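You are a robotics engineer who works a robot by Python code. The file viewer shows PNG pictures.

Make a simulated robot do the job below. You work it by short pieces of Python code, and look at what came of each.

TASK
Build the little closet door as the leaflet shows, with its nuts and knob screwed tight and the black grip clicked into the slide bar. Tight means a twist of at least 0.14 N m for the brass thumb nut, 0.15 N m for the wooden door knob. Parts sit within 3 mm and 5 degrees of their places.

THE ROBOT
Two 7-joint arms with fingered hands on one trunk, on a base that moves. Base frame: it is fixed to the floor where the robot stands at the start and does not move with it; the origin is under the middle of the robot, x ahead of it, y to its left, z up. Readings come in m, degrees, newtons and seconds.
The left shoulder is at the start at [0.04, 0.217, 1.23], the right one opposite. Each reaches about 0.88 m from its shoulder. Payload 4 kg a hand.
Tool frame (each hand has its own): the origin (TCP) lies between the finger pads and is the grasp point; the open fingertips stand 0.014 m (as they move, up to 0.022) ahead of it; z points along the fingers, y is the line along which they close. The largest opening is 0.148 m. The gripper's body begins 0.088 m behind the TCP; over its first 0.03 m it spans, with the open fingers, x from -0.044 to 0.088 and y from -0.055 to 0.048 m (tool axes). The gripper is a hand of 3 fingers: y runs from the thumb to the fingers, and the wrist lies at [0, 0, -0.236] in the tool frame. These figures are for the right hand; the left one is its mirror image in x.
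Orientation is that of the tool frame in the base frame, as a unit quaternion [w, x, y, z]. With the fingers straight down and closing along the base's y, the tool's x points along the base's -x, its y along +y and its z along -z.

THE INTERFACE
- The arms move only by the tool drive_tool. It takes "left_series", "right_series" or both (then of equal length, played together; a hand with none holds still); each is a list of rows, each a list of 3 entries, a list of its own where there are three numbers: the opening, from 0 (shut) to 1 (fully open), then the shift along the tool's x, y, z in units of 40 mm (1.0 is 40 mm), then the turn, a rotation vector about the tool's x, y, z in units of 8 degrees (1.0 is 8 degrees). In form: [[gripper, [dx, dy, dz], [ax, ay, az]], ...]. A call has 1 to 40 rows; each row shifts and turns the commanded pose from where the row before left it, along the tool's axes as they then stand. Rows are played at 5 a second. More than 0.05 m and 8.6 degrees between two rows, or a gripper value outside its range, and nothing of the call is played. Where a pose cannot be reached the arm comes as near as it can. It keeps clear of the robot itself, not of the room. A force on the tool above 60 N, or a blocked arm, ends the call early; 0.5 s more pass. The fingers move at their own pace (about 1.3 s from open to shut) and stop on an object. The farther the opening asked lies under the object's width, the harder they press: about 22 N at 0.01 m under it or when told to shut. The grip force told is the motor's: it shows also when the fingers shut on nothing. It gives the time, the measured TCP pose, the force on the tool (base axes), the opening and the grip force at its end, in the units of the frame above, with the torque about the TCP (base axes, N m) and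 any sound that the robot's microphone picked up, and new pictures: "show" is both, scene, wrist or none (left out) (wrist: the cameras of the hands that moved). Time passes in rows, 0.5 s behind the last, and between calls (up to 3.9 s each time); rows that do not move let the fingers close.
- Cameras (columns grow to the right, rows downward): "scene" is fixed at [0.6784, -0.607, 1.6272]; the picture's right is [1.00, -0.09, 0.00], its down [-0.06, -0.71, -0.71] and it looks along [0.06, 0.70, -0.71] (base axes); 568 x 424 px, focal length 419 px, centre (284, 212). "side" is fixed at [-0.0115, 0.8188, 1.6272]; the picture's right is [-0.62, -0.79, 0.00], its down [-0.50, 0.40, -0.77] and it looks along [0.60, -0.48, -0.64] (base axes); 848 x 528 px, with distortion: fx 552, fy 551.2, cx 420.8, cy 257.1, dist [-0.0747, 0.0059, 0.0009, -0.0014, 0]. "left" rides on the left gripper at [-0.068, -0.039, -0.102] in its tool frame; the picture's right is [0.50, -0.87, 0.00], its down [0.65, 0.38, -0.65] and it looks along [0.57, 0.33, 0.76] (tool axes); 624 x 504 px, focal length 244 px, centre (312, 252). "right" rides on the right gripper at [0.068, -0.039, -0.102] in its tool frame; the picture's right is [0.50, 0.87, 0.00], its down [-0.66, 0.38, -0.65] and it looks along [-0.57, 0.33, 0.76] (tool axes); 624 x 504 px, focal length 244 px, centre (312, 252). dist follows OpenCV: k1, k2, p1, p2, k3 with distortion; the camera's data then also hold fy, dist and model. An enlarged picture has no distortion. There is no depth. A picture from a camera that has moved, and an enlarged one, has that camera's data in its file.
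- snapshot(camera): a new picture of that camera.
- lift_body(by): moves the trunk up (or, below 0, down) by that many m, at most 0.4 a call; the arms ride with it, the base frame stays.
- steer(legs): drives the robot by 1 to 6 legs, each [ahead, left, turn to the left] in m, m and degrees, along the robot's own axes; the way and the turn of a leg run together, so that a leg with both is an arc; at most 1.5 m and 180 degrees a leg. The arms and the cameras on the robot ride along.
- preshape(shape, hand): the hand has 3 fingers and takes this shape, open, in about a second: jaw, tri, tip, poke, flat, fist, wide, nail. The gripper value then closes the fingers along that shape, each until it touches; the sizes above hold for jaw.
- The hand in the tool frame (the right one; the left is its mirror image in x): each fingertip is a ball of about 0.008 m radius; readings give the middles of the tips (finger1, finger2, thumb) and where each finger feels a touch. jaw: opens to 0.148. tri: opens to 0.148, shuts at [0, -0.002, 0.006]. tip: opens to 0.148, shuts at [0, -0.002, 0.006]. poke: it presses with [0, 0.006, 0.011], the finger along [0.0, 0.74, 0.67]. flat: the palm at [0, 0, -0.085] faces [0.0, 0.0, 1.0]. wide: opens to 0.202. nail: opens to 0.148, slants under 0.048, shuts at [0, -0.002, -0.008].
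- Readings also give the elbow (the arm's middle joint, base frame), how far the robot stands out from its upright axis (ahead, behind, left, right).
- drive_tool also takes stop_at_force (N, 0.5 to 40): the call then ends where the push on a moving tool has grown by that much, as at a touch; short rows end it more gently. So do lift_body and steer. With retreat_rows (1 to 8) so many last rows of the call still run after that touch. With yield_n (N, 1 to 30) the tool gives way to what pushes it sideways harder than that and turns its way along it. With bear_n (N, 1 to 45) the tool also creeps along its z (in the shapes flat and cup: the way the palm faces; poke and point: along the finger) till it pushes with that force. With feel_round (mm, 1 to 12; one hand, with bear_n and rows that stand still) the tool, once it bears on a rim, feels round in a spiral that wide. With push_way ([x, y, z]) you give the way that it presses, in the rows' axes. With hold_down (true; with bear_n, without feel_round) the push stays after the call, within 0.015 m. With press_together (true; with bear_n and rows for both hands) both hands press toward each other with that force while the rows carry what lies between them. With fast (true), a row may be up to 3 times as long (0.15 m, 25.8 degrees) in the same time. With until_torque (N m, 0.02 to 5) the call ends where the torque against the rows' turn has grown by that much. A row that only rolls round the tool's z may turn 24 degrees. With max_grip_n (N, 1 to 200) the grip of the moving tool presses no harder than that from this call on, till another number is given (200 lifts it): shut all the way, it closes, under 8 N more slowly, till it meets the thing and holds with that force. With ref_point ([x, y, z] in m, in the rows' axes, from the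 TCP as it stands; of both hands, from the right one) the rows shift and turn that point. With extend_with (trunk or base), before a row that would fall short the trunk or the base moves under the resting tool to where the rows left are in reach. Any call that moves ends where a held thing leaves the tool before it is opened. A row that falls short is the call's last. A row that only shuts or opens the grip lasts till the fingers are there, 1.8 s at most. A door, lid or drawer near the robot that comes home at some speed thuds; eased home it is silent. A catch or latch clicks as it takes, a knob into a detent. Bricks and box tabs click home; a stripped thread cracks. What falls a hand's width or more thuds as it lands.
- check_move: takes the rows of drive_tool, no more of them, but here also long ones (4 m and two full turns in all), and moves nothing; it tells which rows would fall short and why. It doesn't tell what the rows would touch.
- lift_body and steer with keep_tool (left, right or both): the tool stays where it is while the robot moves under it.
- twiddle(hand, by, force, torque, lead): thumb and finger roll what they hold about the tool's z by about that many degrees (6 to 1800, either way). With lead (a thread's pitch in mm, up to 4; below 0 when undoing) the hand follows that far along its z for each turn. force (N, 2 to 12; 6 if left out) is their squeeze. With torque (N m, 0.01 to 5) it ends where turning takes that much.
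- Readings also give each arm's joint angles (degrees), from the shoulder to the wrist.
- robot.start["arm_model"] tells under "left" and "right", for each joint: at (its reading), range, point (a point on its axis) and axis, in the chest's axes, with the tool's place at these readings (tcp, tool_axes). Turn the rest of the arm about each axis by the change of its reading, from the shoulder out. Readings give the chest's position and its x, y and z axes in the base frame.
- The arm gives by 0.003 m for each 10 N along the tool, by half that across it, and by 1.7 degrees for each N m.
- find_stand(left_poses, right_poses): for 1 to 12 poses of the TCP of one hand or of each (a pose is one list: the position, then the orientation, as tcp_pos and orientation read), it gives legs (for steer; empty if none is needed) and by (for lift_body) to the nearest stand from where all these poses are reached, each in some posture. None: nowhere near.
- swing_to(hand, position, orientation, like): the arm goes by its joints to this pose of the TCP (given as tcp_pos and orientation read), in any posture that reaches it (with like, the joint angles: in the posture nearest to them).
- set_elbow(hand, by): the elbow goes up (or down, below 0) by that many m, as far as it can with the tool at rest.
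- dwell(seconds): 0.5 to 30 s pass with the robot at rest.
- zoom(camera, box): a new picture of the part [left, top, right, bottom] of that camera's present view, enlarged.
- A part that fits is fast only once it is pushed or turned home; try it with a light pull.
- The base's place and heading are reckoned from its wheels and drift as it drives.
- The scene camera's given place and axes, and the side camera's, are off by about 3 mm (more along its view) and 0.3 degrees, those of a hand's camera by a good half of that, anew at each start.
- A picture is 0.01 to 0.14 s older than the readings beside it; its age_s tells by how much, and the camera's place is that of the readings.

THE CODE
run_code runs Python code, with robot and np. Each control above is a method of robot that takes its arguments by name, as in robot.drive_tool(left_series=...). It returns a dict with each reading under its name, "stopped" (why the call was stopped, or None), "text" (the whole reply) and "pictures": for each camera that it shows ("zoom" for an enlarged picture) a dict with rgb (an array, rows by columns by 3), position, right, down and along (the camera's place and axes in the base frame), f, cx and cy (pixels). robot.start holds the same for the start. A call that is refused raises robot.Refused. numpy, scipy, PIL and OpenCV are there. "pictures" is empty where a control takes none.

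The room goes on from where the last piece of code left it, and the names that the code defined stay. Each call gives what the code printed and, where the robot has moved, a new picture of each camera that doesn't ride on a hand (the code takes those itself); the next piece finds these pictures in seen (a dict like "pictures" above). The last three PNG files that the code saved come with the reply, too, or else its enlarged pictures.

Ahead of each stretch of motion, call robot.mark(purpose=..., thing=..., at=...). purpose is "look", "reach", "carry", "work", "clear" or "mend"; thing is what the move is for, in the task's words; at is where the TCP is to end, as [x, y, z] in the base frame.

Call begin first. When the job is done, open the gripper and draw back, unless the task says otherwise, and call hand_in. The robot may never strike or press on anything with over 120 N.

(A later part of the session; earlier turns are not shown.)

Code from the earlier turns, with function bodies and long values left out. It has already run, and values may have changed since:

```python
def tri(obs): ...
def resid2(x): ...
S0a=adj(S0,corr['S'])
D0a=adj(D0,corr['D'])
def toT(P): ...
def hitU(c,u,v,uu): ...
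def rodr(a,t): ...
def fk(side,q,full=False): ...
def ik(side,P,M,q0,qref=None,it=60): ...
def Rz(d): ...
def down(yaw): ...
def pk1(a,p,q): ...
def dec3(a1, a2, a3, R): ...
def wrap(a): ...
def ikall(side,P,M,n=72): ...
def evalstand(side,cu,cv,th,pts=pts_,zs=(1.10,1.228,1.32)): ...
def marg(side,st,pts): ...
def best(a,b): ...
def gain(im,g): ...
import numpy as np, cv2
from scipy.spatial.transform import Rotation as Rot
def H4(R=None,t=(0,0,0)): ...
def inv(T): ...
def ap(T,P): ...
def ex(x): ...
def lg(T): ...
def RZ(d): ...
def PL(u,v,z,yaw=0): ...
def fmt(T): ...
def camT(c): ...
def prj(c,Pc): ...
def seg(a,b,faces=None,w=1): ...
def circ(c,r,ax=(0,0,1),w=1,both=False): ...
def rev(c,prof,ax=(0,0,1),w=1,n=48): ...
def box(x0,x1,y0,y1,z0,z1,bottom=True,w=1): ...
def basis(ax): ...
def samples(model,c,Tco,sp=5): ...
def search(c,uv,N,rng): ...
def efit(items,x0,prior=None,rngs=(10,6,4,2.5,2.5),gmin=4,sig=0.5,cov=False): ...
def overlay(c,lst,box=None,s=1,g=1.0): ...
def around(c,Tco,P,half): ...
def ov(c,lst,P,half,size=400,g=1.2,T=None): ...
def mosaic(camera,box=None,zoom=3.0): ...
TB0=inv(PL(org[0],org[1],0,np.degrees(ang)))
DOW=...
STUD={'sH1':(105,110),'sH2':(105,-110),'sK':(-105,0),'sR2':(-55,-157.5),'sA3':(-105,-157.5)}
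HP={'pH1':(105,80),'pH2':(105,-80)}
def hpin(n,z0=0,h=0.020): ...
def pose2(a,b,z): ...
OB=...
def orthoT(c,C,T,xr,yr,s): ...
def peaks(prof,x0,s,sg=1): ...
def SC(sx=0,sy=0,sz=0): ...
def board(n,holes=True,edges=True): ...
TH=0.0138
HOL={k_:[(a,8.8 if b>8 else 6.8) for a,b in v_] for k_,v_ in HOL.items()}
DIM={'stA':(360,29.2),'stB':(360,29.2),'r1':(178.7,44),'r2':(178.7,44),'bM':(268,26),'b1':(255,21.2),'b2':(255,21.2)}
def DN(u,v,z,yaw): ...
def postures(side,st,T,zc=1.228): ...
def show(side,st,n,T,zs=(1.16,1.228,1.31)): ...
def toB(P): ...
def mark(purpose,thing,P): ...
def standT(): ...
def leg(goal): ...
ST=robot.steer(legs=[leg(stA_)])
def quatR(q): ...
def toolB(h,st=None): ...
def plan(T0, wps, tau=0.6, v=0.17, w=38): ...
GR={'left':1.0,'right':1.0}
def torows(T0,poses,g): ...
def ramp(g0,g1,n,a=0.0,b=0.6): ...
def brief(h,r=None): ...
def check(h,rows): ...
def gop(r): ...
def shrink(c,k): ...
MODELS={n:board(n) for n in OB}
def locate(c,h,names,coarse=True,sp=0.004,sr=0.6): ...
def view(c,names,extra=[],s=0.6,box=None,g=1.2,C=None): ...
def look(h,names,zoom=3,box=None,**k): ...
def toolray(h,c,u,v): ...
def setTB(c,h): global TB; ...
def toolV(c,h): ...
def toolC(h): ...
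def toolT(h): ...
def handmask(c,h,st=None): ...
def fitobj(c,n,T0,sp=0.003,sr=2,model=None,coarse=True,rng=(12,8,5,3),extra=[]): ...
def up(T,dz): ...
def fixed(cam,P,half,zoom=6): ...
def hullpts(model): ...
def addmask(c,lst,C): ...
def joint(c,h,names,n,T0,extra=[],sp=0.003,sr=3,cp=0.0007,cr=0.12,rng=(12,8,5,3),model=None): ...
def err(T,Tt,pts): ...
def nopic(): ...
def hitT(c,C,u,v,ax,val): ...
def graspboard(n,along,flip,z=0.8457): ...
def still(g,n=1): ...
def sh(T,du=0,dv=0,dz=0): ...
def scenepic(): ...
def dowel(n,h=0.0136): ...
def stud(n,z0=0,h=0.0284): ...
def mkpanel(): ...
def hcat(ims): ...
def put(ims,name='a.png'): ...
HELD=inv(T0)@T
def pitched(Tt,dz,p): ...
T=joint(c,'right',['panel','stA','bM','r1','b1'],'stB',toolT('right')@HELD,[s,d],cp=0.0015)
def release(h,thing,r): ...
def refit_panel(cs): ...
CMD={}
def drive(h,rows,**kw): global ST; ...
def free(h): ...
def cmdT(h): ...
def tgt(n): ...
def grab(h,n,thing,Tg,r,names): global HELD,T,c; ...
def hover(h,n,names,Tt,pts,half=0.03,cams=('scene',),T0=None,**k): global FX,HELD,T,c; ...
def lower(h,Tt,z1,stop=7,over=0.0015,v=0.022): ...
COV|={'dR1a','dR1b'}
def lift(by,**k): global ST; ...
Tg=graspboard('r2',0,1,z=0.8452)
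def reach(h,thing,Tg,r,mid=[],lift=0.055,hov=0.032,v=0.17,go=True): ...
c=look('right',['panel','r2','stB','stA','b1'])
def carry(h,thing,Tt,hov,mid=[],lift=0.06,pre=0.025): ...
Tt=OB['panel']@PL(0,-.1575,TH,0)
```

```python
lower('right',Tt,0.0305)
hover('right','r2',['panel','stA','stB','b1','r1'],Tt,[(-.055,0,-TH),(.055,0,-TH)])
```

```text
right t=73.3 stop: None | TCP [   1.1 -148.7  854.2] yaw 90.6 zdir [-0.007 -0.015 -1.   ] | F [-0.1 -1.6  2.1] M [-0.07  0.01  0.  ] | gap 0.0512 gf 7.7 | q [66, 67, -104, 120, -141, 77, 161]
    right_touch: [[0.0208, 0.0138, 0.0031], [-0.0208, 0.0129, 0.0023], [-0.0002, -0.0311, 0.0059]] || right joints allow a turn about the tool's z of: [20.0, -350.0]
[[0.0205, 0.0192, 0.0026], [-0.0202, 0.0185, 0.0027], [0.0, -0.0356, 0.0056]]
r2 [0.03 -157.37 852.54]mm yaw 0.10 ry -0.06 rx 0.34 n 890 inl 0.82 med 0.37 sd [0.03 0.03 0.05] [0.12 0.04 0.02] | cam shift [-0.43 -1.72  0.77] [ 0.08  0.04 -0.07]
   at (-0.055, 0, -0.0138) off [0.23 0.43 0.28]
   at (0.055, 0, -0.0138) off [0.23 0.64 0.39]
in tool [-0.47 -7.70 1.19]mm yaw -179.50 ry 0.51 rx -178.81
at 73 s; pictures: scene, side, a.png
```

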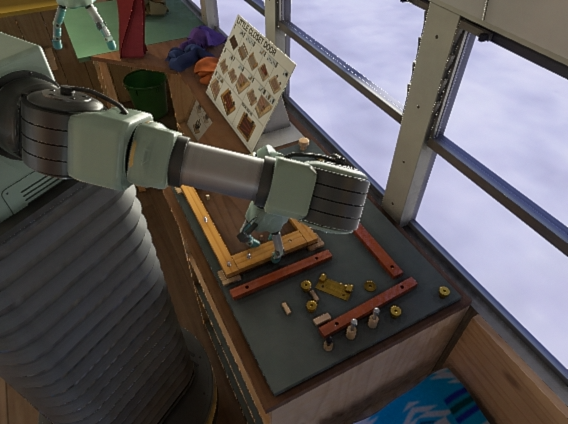

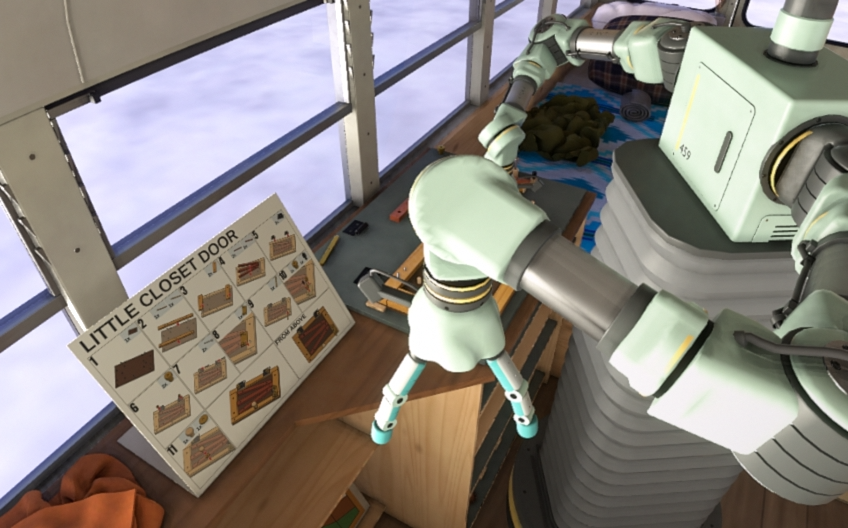

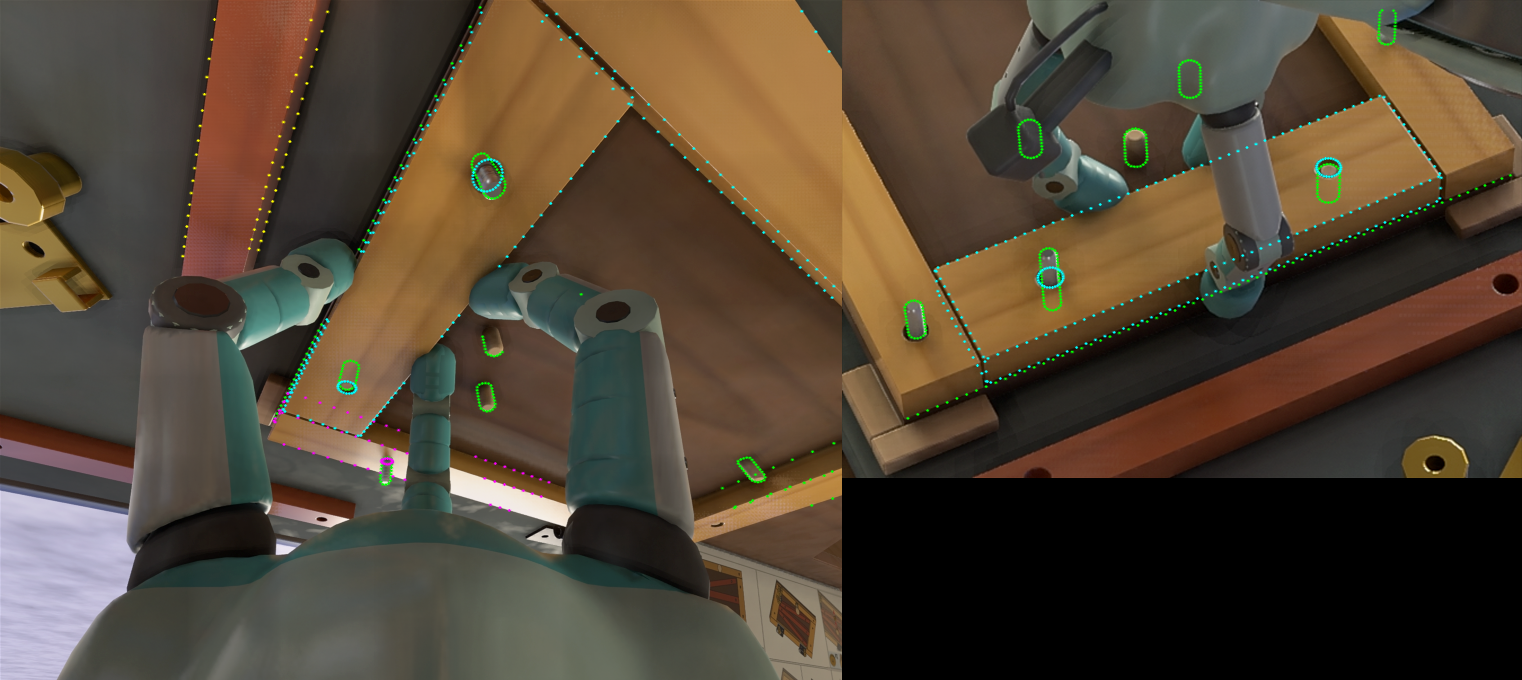

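```python
OB['r2']=T.copy(); COV|={'dR2b','sR2'}
def mkpanel(): 
    MODELS['panel']=[dowel(n) for n in DOW if n not in COV]+[stud(n,z0=TH if n in COV else 0) for n in STUD if n+'x' not in COV]+[hpin(n,z0=TH if n in COV else 0) for n in HP if n+'x' not in COV]
mkpanel()
def placed(n): 
    L,W=np.array(DIM[n])/2e3
    MODELS[n]=box(-L,L,-W,W,-TH,0,bottom=False,w=0.6)+[circ((x_/1e3,0,0),d_/2e3+0.0001,w=1.5) for x_,d_ in HOL[n] if d_>8]
for n in ('stA','stB','r1','r2'): placed(n)
release('right','right rail',0.045)
Tg=graspboard('b1',0,1,z=0.8452); print(fmt(Tg),Tg[:3,1])
T0=cmdT('right'); ps=plan(T0,[(up(T0,0.03),0.07),(up(Tg,0.04),0.12),(up(Tg,0.026),0.07)],tau=0.4)
mark('reach','red batten',Tg[:3,3]); drive('right',torows(T0,ps,ramp(GR['right'],gop(0.033),len(ps),0.3,0.8)))
c=look('right',['panel','r2','stB','stA','b1','bM']); print(fmt(toolV(c,'right')))
grab('right','b1','red batten',Tg,0.017,['panel','stB','stA','r2','bM'])
def levelheld():
    global HELD
    e=Rot.from_matrix(HELD[:3,:3]).as_euler('ZYX',degrees=True); e[2]=180 if abs(e[2])>90 else 0; e[1]=0
    HELD=H4(Rot.from_euler('ZYX',e,degrees=True).as_matrix(),HELD[:3,3])
levelheld()
Tt=OB['panel']@PL(.04994,0,TH,78.99)
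carry('right','red batten',Tt,0.022,lift=0.055)
hover('right','b1',['panel','stA','stB','r2','r1'],Tt,[(-.09,0,-TH),(.09,0,-TH)])
```

```text
right t=74.7 stop: None | TCP [  -1.  -149.2  853.6] yaw 90.7 zdir [-0.007 -0.013 -1.   ] | F [-0.5  0.7  3.2] M [ 0.04 -0.08  0.05] | gap 0.0729 gf 0.1 | q [66, 67, -104, 121, -141, 77, 161]
    right_mean force: [0.35, -0.36, 0.82] || right_touch: [-, [-0.0367, 0.0238, 0.0151], -] || right joints allow a turn about the tool's z of: [20.0, -350.0]
[-1.09 -220.87 845.20]mm yaw 179.99 ry 0.00 rx 180.00 [0.0002 1.     0.    ]
right t=77.0 stop: None | TCP [  -0.2 -221.9  871.7] yaw 90.1 zdir [-0.001 -0.004 -1.   ] | F [ 0.2 -0.2  0.3] M [ 0.01 -0.03  0.02] | gap 0.0495 gf 0.1 | q [67, 80, -106, 124, -138, 72, 153]
    right joints allow a turn about the tool's z of: [20.0, -330.0]
locate: cam shift [-0.93 -1.4  -0.49] rot [ 0.1   0.07 -0.07] n 763 inl 0.76 med 0.53 sd [0.06 0.07 0.03] [0.019 0.016 0.013]
[-2.12 -222.61 871.60]mm yaw -179.92 ry -0.18 rx -179.78
right t=79.4 stop: None | TCP [  -0.3 -219.8  844.8] yaw 90.1 zdir [ 0.003  0.004 -1.   ] | F [-0.2  0.6  0.2] M [-0.02 -0.   -0.02] | gap 0.0289 gf 22.7 | q [63, 77, -107, 120, -139, 68, 156]
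    right_touch: [[0.0051, 0.005, 0.0032], [-0.0032, 0.0044, 0.0045], [0.0, -0.0174, 0.005]] || right joints allow a turn about the tool's z of: [20.0, -340.0]
[[0.0071, 0.0101, 0.0], [-0.006, 0.0095, 0.0], [-0.0002, -0.0215, 0.005]]
b1 [-1.73 -225.22 845.04]mm yaw 0.42 ry -0.10 rx 4.09 n 661 inl 0.74 med 0.44 sd [0.06 0.07 0.11] [0.18 0.09 0.03] | cam shift [-0.77 -0.42 -0.93] [ 0.06 -0.06 -0.02]
in tool [0.20 -5.17 -0.25]mm yaw 179.63 ry -0.00 rx -176.15
right t=84.2 stop: None | TCP [ 48.3  -0.4 875.2] yaw 168.3 zdir [ 0.002 -0.004 -1.   ] | F [-0.2  0.4 -0.4] M [0.04 0.02 0.  ] | gap 0.0288 gf 21.7 | q [80, 44, -112, 104, -127, 76, 87]
    right_touch: [[0.0046, 0.0058, 0.0027], [-0.003, 0.0067, 0.0028], [0.0, -0.0168, 0.0052]] || right joints allow a turn about the tool's z of: [120.0, -270.0]
[[0.0063, 0.01, -0.0001], [-0.006, 0.0095, 0.0], [-0.0002, -0.0215, 0.005]]
b1 [52.89 0.31 874.53]mm yaw 78.51 ry 0.40 rx 4.65 n 798 inl 0.82 med 0.34 sd [0.04 0.03 0.06] [0.21 0.03 0.02] | cam shift [ 0.66  0.35 -0.19] [ 0.07  0.01 -0.04]
   at (-0.09, 0, -0.0138) off [ 1.27  0.91 23.01]
   at (0.09, 0, -0.0138) off [ 2.74  0.61 21.75]
in tool [-0.42 -5.52 -0.56]mm yaw 179.76 ry -0.14 rx -175.21
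at 84 s; pictures: scene, side, a.png
```

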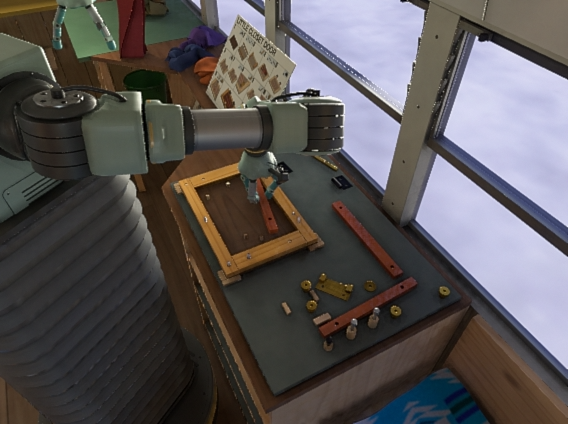

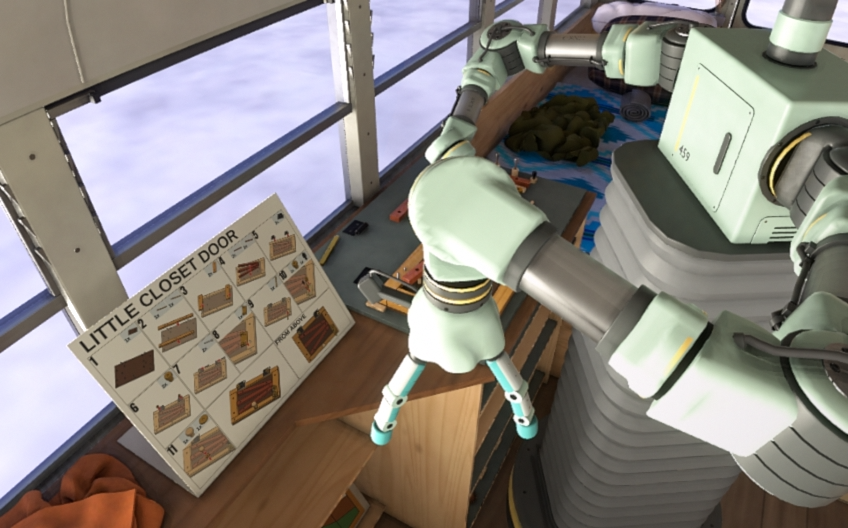

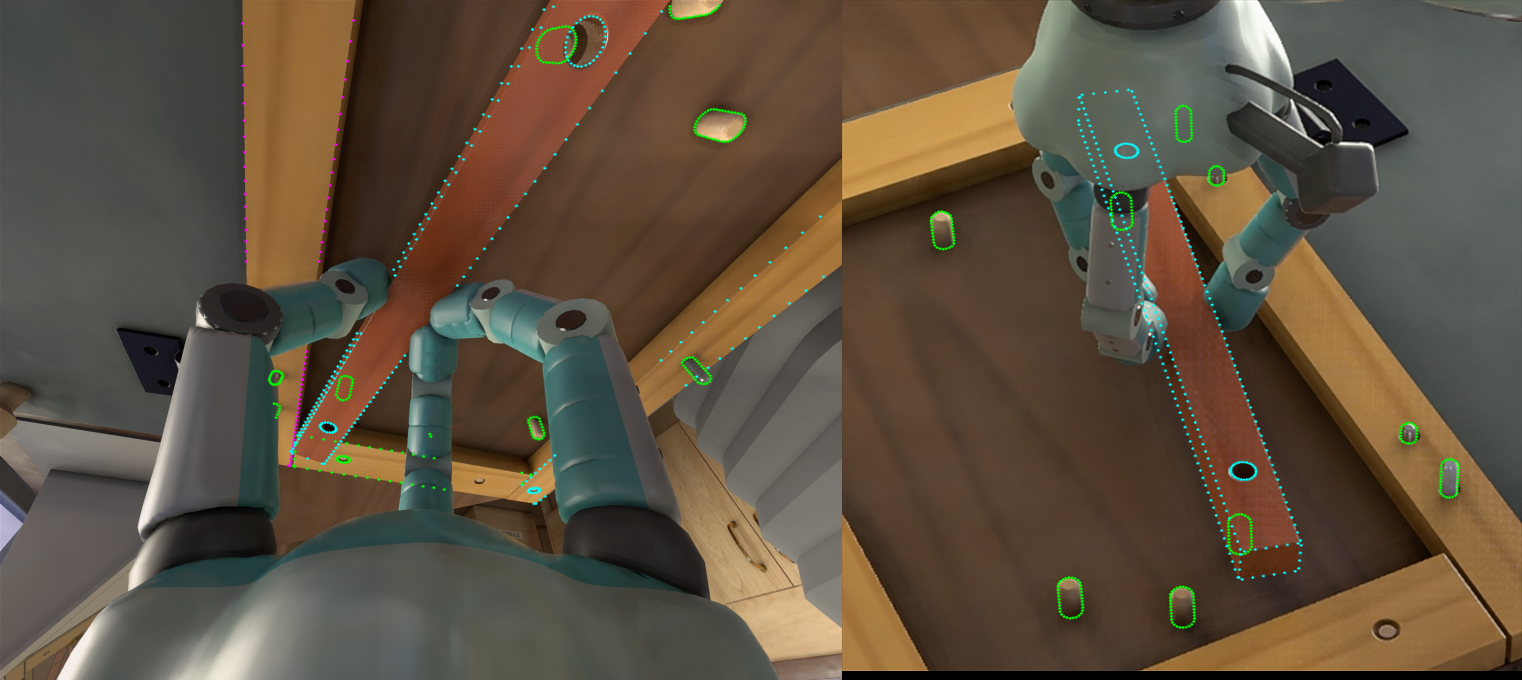

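```python
lower('right',Tt,0.0165,over=0.001)
hover('right','b1',['panel','stA','stB','r2','r1'],Tt,[(-.09,0,-TH),(.09,0,-TH)])
```

```text
right t=86.1 stop: None | TCP [ 45.3  -0.9 850.9] yaw 168.9 zdir [ 0.077 -0.004 -0.997] | F [ 0.2 -1.2  2.3] M [-0.03  0.   -0.02] | gap 0.0288 gf 21.8 | q [77, 42, -113, 106, -136, 76, 94]
    right_touch: [[0.0039, 0.0056, 0.0027], [-0.0027, 0.0058, 0.0032], [0.0001, -0.0171, 0.0055]] || right joints allow a turn about the tool's z of: [110.0, -280.0]
[[0.0063, 0.01, -0.0001], [-0.0055, 0.0108, 0.0002], [-0.0002, -0.0215, 0.005]]
b1 [49.58 -1.98 853.23]mm yaw 79.01 ry -0.54 rx 0.77 n 692 inl 0.74 med 0.45 sd [0.05 0.04 0.07] [0.19 0.05 0.02] | cam shift [-0.07 -0.07 -0.12] [ 0.   -0.05 -0.09]
   at (-0.09, 0, -0.0138) off [-0.31 -1.5   0.19]
   at (0.09, 0, -0.0138) off [-0.38 -1.49  1.87]
in tool [1.40 -5.73 -1.26]mm yaw 179.82 ry 0.08 rx -174.68
at 86 s; pictures: scene, side, a.png
```

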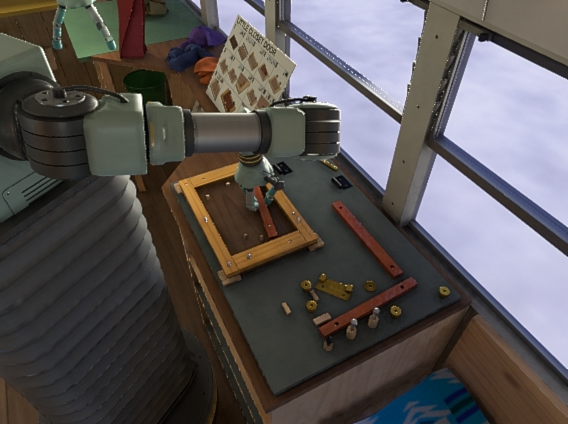

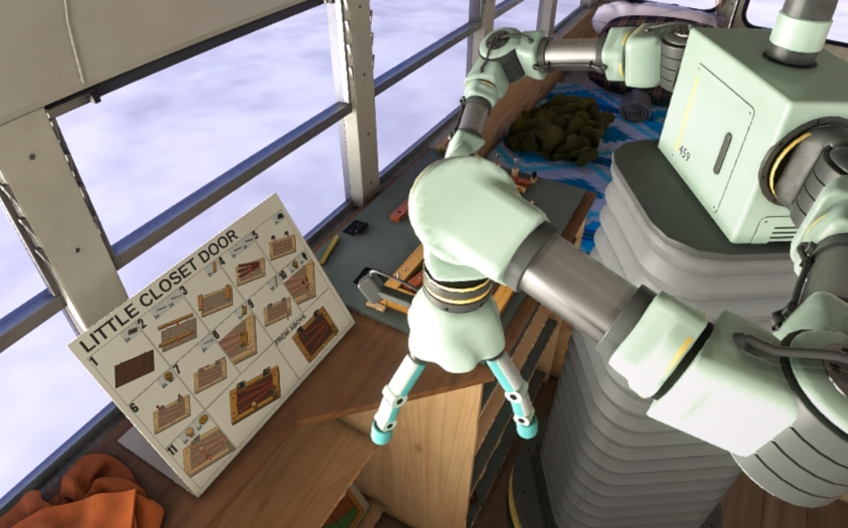

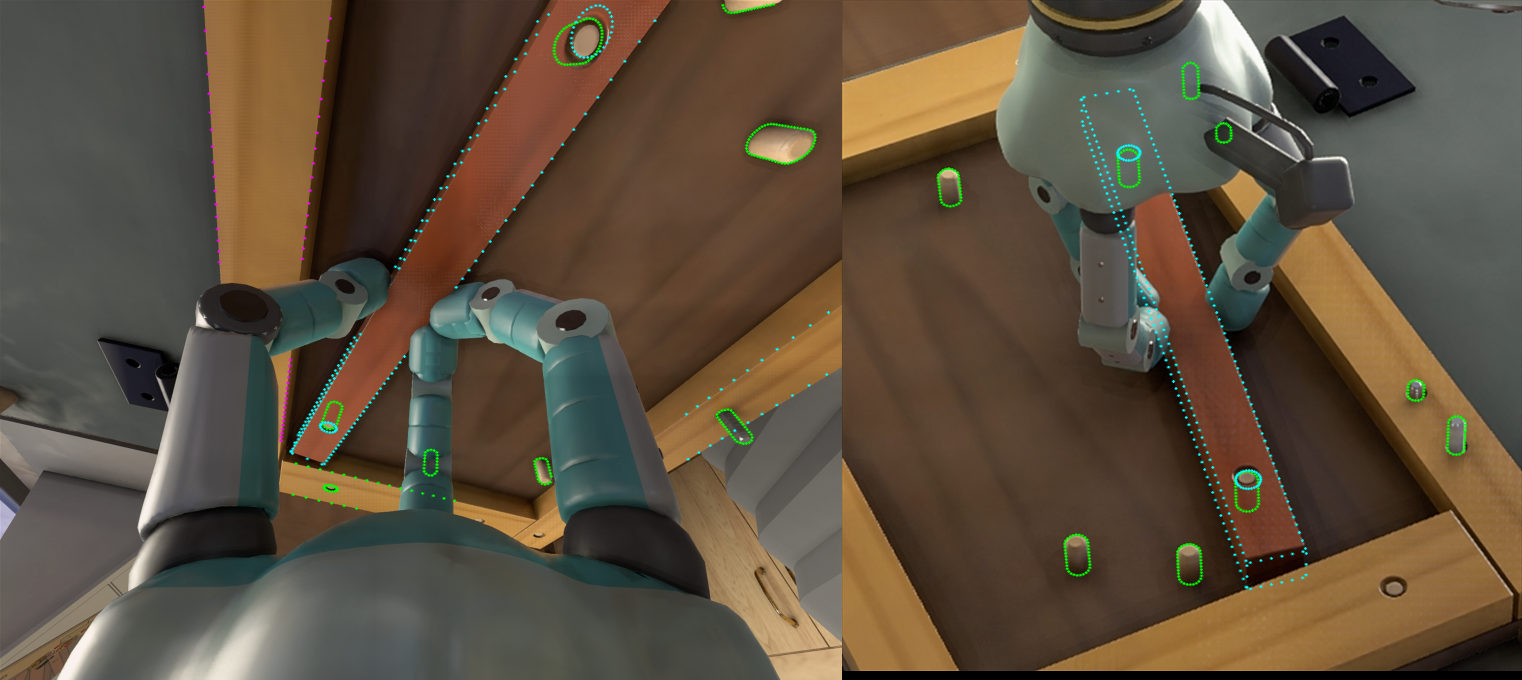

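```python
OB['b1']=Tt.copy(); COV|={'dB2a','dB2b'}; mkpanel(); placed('b1')
release('right','red batten',0.029)
Tg=graspboard('bM',0,1,z=0.8452); print(fmt(Tg),Tg[:3,1])
reach('right','middle batten',Tg,0.036,lift=0.04,hov=0.028)
s=fixed('scene',[(-.12,-.18,.85),(-.12,.18,.85),(.12,-.18,.85),(.12,.18,.85)],0.02)
for n in ('r1','r2','b1'): OB[n]=fitobj(s,n,OB[n],sp=(0.001,0.001,0.001),sr=(0.2,0.5,1),coarse=False)
c=look('right',['panel','r2','stB','r1','b1','bM']); print(fmt(toolV(c,'right')))
grab('right','bM','middle batten',Tg,0.020,['panel','stB','r1','r2','b1'])
levelheld()
Tt=OB['panel']@PL(0,0,TH,90)
carry('right','middle batten',Tt,0.022,lift=0.06,mid=[up(Tt@inv(HELD),0.055)@np.eye(4)],pre=0.02)
hover('right','bM',['panel','stA','stB','r2','r1','b1'],Tt,[(-.11,0,-TH),(.11,0,-TH)])
```

```text
right t=87.7 stop: None | TCP [ 44.7   1.2 854. ] yaw 168.9 zdir [ 0.077 -0.004 -0.997] | F [1.3 1.7 9.6] M [0.06 0.12 0.  ] | gap 0.0425 gf 0.1 | q [78, 43, -113, 106, -135, 76, 93]
    right_mean force: [-0.03, -0.04, 3.93] || right_touch: [[0.0206, 0.0169, 0.0138], [-0.0209, 0.017, 0.0144], -] || right joints allow a turn about the tool's z of: [110.0, -280.0]
[226.66 -219.49 845.20]mm yaw -90.03 ry 0.00 rx -180.00 [-1.      0.0005  0.    ]
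right t=92.2 stop: None | TCP [ 227.4 -218.9  871.7] yaw -179.7 zdir [-0.001  0.004 -1.   ] | F [-0.7 -0.4  0. ] M [-0.03 -0.01 -0.01] | gap 0.0557 gf 0.1 | q [80, 59, -114, 68, -100, 68, 20]
    right joints allow a turn about the tool's z of: [150.0, -190.0]
r1 [-0.37 157.55 852.69]mm yaw -179.83 ry 0.04 rx 0.02 n 67 inl 0.96 med 0.12 sd [0.24 0.74 0.65] [0.18 0.38 0.45]
r2 [-0.27 -157.49 852.17]mm yaw -0.02 ry -0.24 rx 0.17 n 126 inl 0.97 med 0.29 sd [0.25 0.53 0.71] [0.17 0.22 0.17]
b1 [49.95 -0.00 852.57]mm yaw 79.07 ry 0.00 rx 0.00 n 134 inl 0.95 med 0.09 sd [0.69 0.16 0.69] [0.2  0.09 0.04]
locate: cam shift [-0.25 -0.91 -0.1 ] rot [-0.15  0.09 -0.1 ] n 386 inl 0.92 med 0.25 sd [0.23 0.24 0.12] [0.056 0.06  0.03 ]
[227.38 -217.19 871.77]mm yaw -89.88 ry 0.17 rx 179.97
right t=95.0 stop: None | TCP [ 226.1 -221.   844.3] yaw -179.7 zdir [-0.001  0.004 -1.   ] | F [-0.4  0.2 -0.1] M [-0.03 -0.01 -0.01] | gap 0.0323 gf 19.9 | q [76, 58, -113, 64, -98, 65, 19]
    right_touch: [[0.0037, 0.0075, 0.0021], [-0.0039, 0.0072, 0.0026], [0.0012, -0.0203, 0.0045]] || right joints allow a turn about the tool's z of: [150.0, -190.0]
[[0.006, 0.0107, -0.0002], [-0.0053, 0.0106, -0.0003], [0.0002, -0.0251, 0.0052]]
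bM [233.70 -216.86 846.66]mm yaw 90.31 ry 1.49 rx 9.51 n 236 inl 0.69 med 0.42 sd [0.84 0.83 0.59] [0.29 0.15 0.1 ] | cam shift [ 0.02 -0.57 -1.79] [ 0.03  0.   -0.02]
in tool [-4.56 -7.10 -1.59]mm yaw 179.76 ry -1.79 rx -170.53
right t=99.7 stop: None | TCP [ -7.   -4.7 871.7] yaw 179.6 zdir [-0.004 -0.001 -1.   ] | F [0.4 0.1 0.5] M [ 0.03  0.02 -0.03] | gap 0.0303 gf 13.5 | q [79, 44, -114, 114, -133, 77, 87]
    right_touch: [[0.0052, 0.0072, 0.0018], [-0.0045, 0.0069, 0.0023], [-0.0002, -0.0197, 0.0057]] || right joints allow a turn about the tool's z of: [120.0, -280.0]
[[0.0063, 0.0108, 0.0019], [-0.0067, 0.0118, 0.0016], [0.0, -0.0251, 0.0057]]
bM [-0.36 -1.77 871.19]mm yaw 89.41 ry 0.57 rx 4.82 n 704 inl 0.85 med 0.23 sd [0.13 0.03 0.08] [0.16 0.03 0.02] | cam shift [ 0.9  -0.34 -1.1 ] [ 0.23 -0.01  0.04]
   at (-0.11, 0, -0.0138) off [-2.47 -1.56 20.13]
   at (0.11, 0, -0.0138) off [-0.23 -1.58 17.96]
in tool [-2.13 -6.46 0.69]mm yaw -179.72 ry -0.61 rx -175.48
at 100 s; pictures: scene, side, a.png
```

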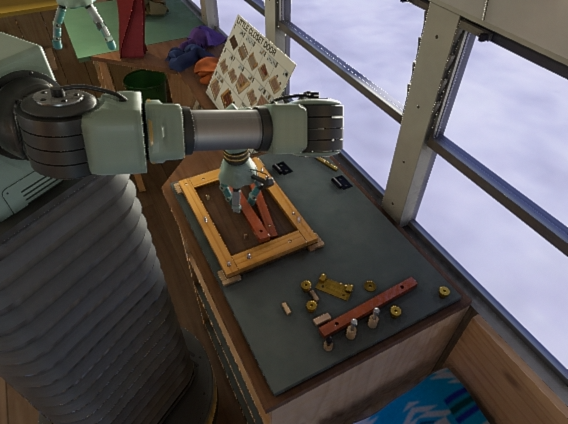

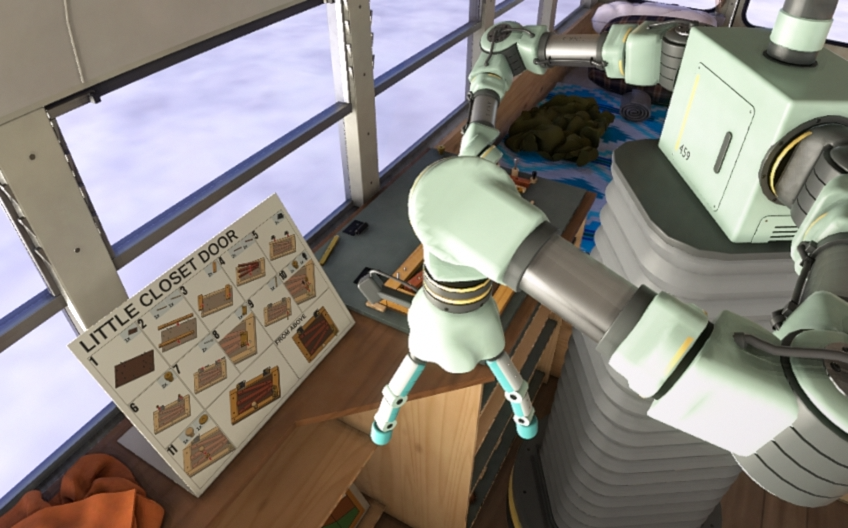

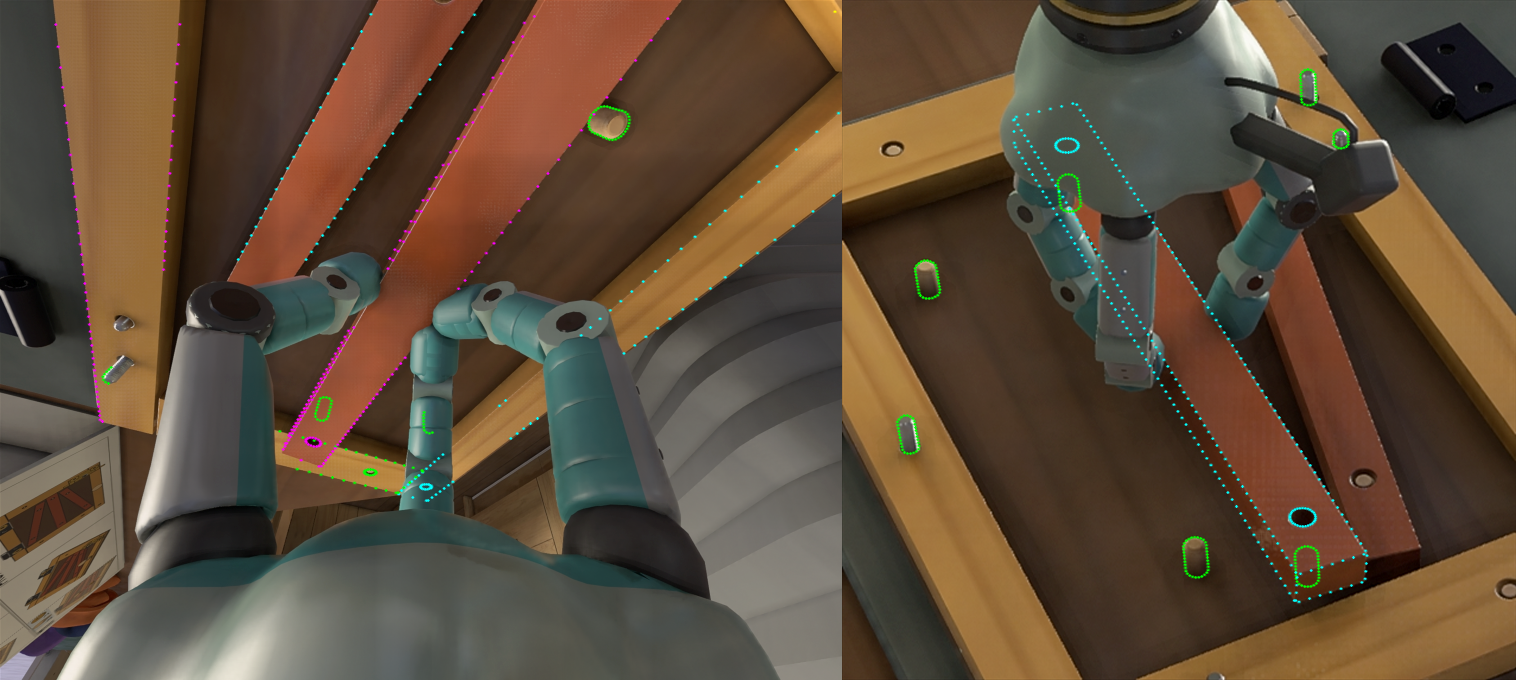

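```python
lower('right',Tt,0.0165,over=0.001)
hover('right','bM',['panel','stA','stB','r2','r1','b1'],Tt,[(-.11,0,-TH),(.11,0,-TH)])
# holders, pins, grip from the start pictures
for n,(a,b,cc) in dict(pin1top=((1278,1119),(1046,92),None),pin2top=((1142,1187),(1153,120),None),griptop=((992,1293),(1257,194),None),hold1top=((1262,1166),(1040,147),None),hold2top=((1130,1233),(1146,177),None),hold3top=((987,1330),(1252,232),None)).items():
    P,r=tri([(S0a,a),(D0a,np.array(b)*2228/2125)]); print(n,np.round(ap(TB0,P)*1000,1),r)
```

```text
right t=101.8 stop: None | TCP [ -6.6  -2.7 852.8] yaw -179.8 zdir [ 0.081  0.011 -0.997] | F [-0.1 -0.8  2.1] M [-0.01  0.   -0.02] | gap 0.0307 gf 14.4 | q [77, 42, -116, 115, -143, 77, 94]
    right_touch: [[0.0042, 0.0065, 0.0027], [-0.0053, 0.0075, 0.0017], [0.0, -0.0206, 0.0055]] || right joints allow a turn about the tool's z of: [110.0, -290.0]
[[0.0063, 0.0108, 0.0019], [-0.0061, 0.01, 0.0002], [0.0, -0.0251, 0.0057]]
bM [-0.23 -0.32 852.36]mm yaw 89.98 ry -0.12 rx 0.07 n 688 inl 0.86 med 0.21 sd [0.13 0.03 0.08] [0.15 0.03 0.01] | cam shift [ 0.77  0.81 -0.05] [0.11 0.17 0.08]
   at (-0.11, 0, -0.0138) off [-0.1   0.03 -0.07]
   at (0.11, 0, -0.0138) off [-0.06  0.03  0.38]
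in tool [-1.86 -6.58 0.42]mm yaw -179.91 ry -0.51 rx -175.32
pin1top [ 109.5 -424.9  885.7] [0.19 0.19]
pin2top [  54.9 -425.1  885.4] [0.06 0.06]
griptop [  -0.2 -424.7  861.4] [0.06 0.06]
hold1top [ 109.4 -424.6  855.7] [0.16 0.16]
hold2top [  54.8 -424.7  854.8] [0.17 0.17]
hold3top [  -0.6 -426.2  839.6] [0.41 0.41]
at 102 s; pictures: scene, side, a.png
```

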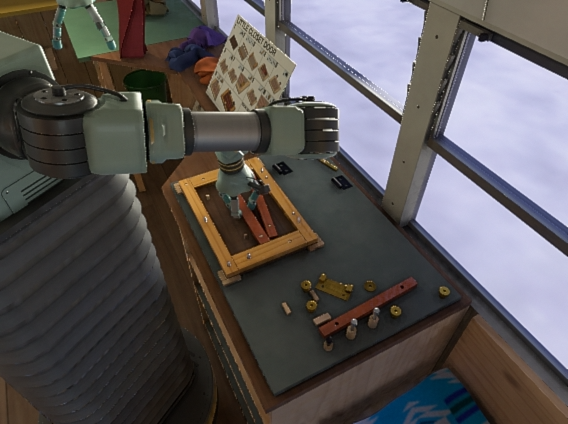

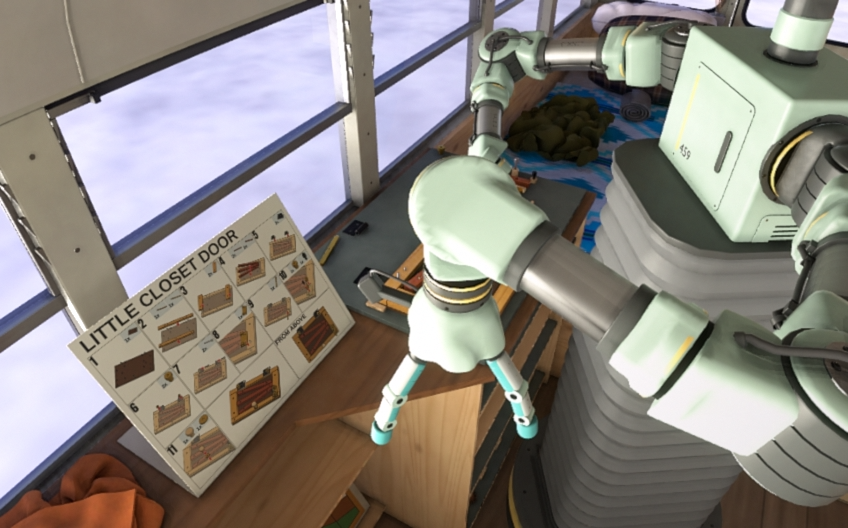

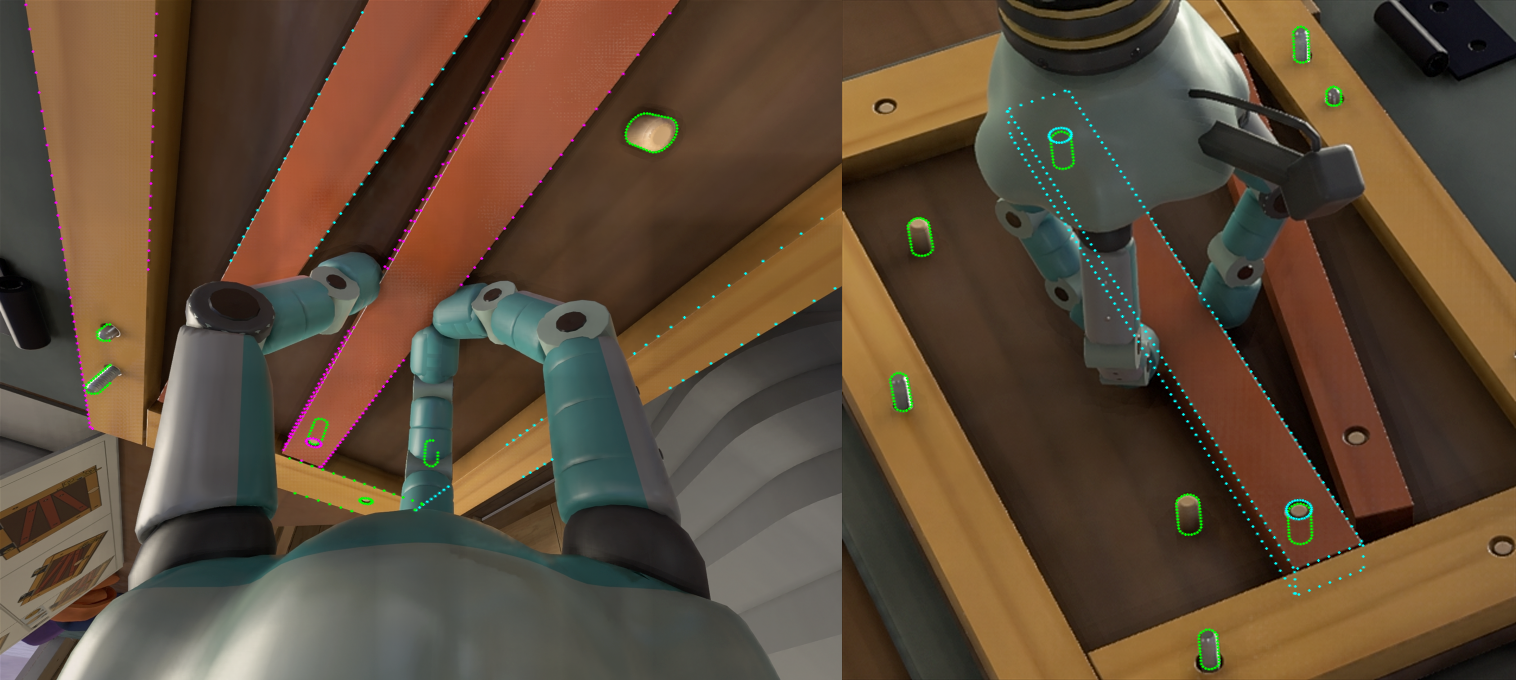

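```python
OB['bM']=Tt.copy(); COV|={'dBMa','dBMb'}; mkpanel(); placed('bM')
def release(h,thing,r,rise=0.002):
    mark('clear',thing,toolT(h)[:3,3]); g=gop(r)
    drive(h,[[g,[0,0,0],[0,0,0]],[g,[0,0,-rise/0.04],[0,0,0]]] if False else [[g,[0,0,-rise/0.04],[0,0,0]],[g,[0,0,0],[0,0,0]]])
release('right','middle batten',0.031)
Tg=graspboard('b2',0.006,1,z=0.8452); print(fmt(Tg),Tg[:3,1])
reach('right','red batten',Tg,0.031,lift=0.045,hov=0.028,mid=[sh(Tg,0.006,0.06,0.075)])
c=look('right',['panel','r2','stB','b2','b1','bM']); print(fmt(toolV(c,'right')))
put([view(c,['panel','r2','stB','b2','b1','bM'],s=0.45)])
```

```text
right t=102.8 stop: None | TCP [ -6.3  -2.8 853.7] yaw -179.8 zdir [ 0.081  0.011 -0.997] | F [ 0.3  0.4 -0.3] M [-0.03  0.   -0.02] | gap 0.0449 gf 0.0 | q [77, 42, -116, 115, -143, 77, 94]
    right joints allow a turn about the tool's z of: [110.0, -290.0]
[133.45 -384.08 845.20]mm yaw -176.79 ry 0.00 rx -180.00 [-0.0559  0.9984  0.    ]
right t=108.2 stop: None | TCP [ 134.6 -384.3  872.5] yaw 93.3 zdir [ 0.002 -0.    -1.   ] | F [-0.  -0.1  0.2] M [-0.01 -0.01  0.01] | gap 0.0469 gf 0.0 | q [73, 85, -109, 85, -105, 63, 101]
    right joints allow a turn about the tool's z of: [70.0, -270.0]
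locate: cam shift [-2.16 -1.19 -0.74] rot [ 0.06 -0.26 -0.05] n 447 inl 0.82 med 0.41 sd [0.09 0.22 0.05] [0.062 0.022 0.011]
[132.33 -384.81 873.14]mm yaw -176.87 ry 0.32 rx 179.93
at 108 s; pictures: scene, side, a.png
```

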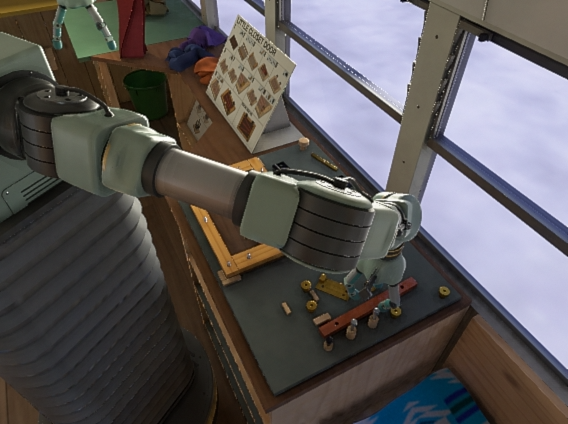

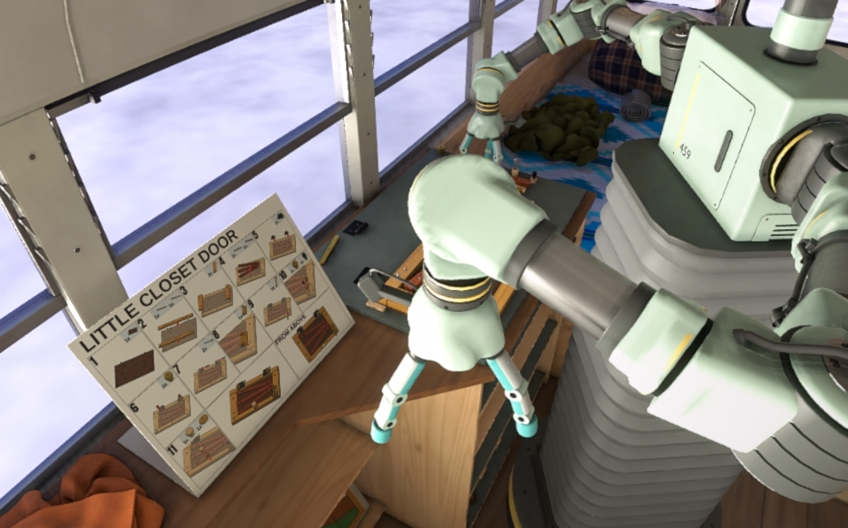

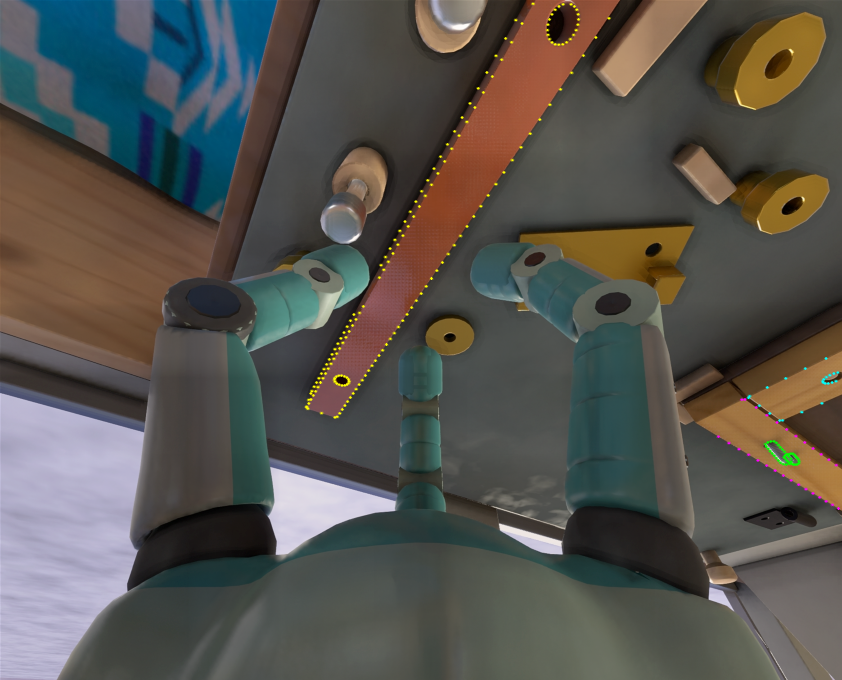

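```python
CV1=c
grab('right','b2','red batten',Tg,0.0185,['panel','stB','r2','b1'])
CV2=c
levelheld()
Tt=OB['panel']@PL(-.04994,0,TH,101.01)
carry('right','red batten',Tt,0.024,lift=0.085,pre=0.03)
hover('right','b2',['panel','stA','stB','r2','r1','b1','bM'],Tt,[(-.09,0,-TH),(.09,0,-TH)])
```

```text
right t=110.7 stop: None | TCP [ 134.5 -384.5  845.4] yaw 93.3 zdir [-0.002 -0.002 -1.   ] | F [-0.2 -0.  -0.3] M [-0.01 -0.04  0.  ] | gap 0.0286 gf 18.2 | q [69, 82, -110, 81, -101, 57, 101]
    right_touch: [[0.0048, 0.0055, 0.0031], [-0.0055, 0.0052, 0.0028], [0.0002, -0.017, 0.0052]] || right joints allow a turn about the tool's z of: [70.0, -270.0]
[[0.006, 0.0097, 0.0011], [-0.0073, 0.0096, 0.0005], [-0.0002, -0.0214, 0.0057]]
b2 [127.87 -390.70 844.75]mm yaw 3.08 ry -1.04 rx 2.41 n 376 inl 0.87 med 0.39 sd [0.35 0.76 0.5 ] [0.18 0.13 0.07] | cam shift [-2.58 -2.52 -0.33] [0.07 0.04 0.07]
in tool [7.15 -5.74 0.38]mm yaw -179.82 ry 1.16 rx -177.65
right t=116.5 stop: None | TCP [-56.6   6.9 876.1] yaw -168.7 zdir [ 0.001 -0.004 -1.   ] | F [-0.1  0.4 -0.5] M [-0.01  0.02 -0.01] | gap 0.0291 gf 17.7 | q [78, 40, -114, 122, -140, 82, 86]
    right_touch: [[0.0042, 0.005, 0.003], [-0.004, 0.0048, 0.0029], [0.0004, -0.0168, 0.0048]] || right joints allow a turn about the tool's z of: [120.0, -280.0]
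[[0.0054, 0.0086, -0.0001], [-0.0051, 0.0091, -0.0003], [-0.0002, -0.0214, 0.0057]]
b2 [-49.30 2.11 875.63]mm yaw 101.11 ry -0.82 rx 4.33 n 747 inl 0.75 med 0.45 sd [0.07 0.05 0.06] [0.24 0.04 0.02] | cam shift [1.39 0.46 0.37] [ 0.21  0.15 -0.1 ]
   at (-0.09, 0, -0.0138) off [-0.09  2.46 22.17]
   at (0.09, 0, -0.0138) off [-0.4   2.38 24.76]
in tool [6.65 -6.22 -0.44]mm yaw -179.81 ry 0.87 rx -175.69
at 117 s; pictures: scene, side, a.png
```

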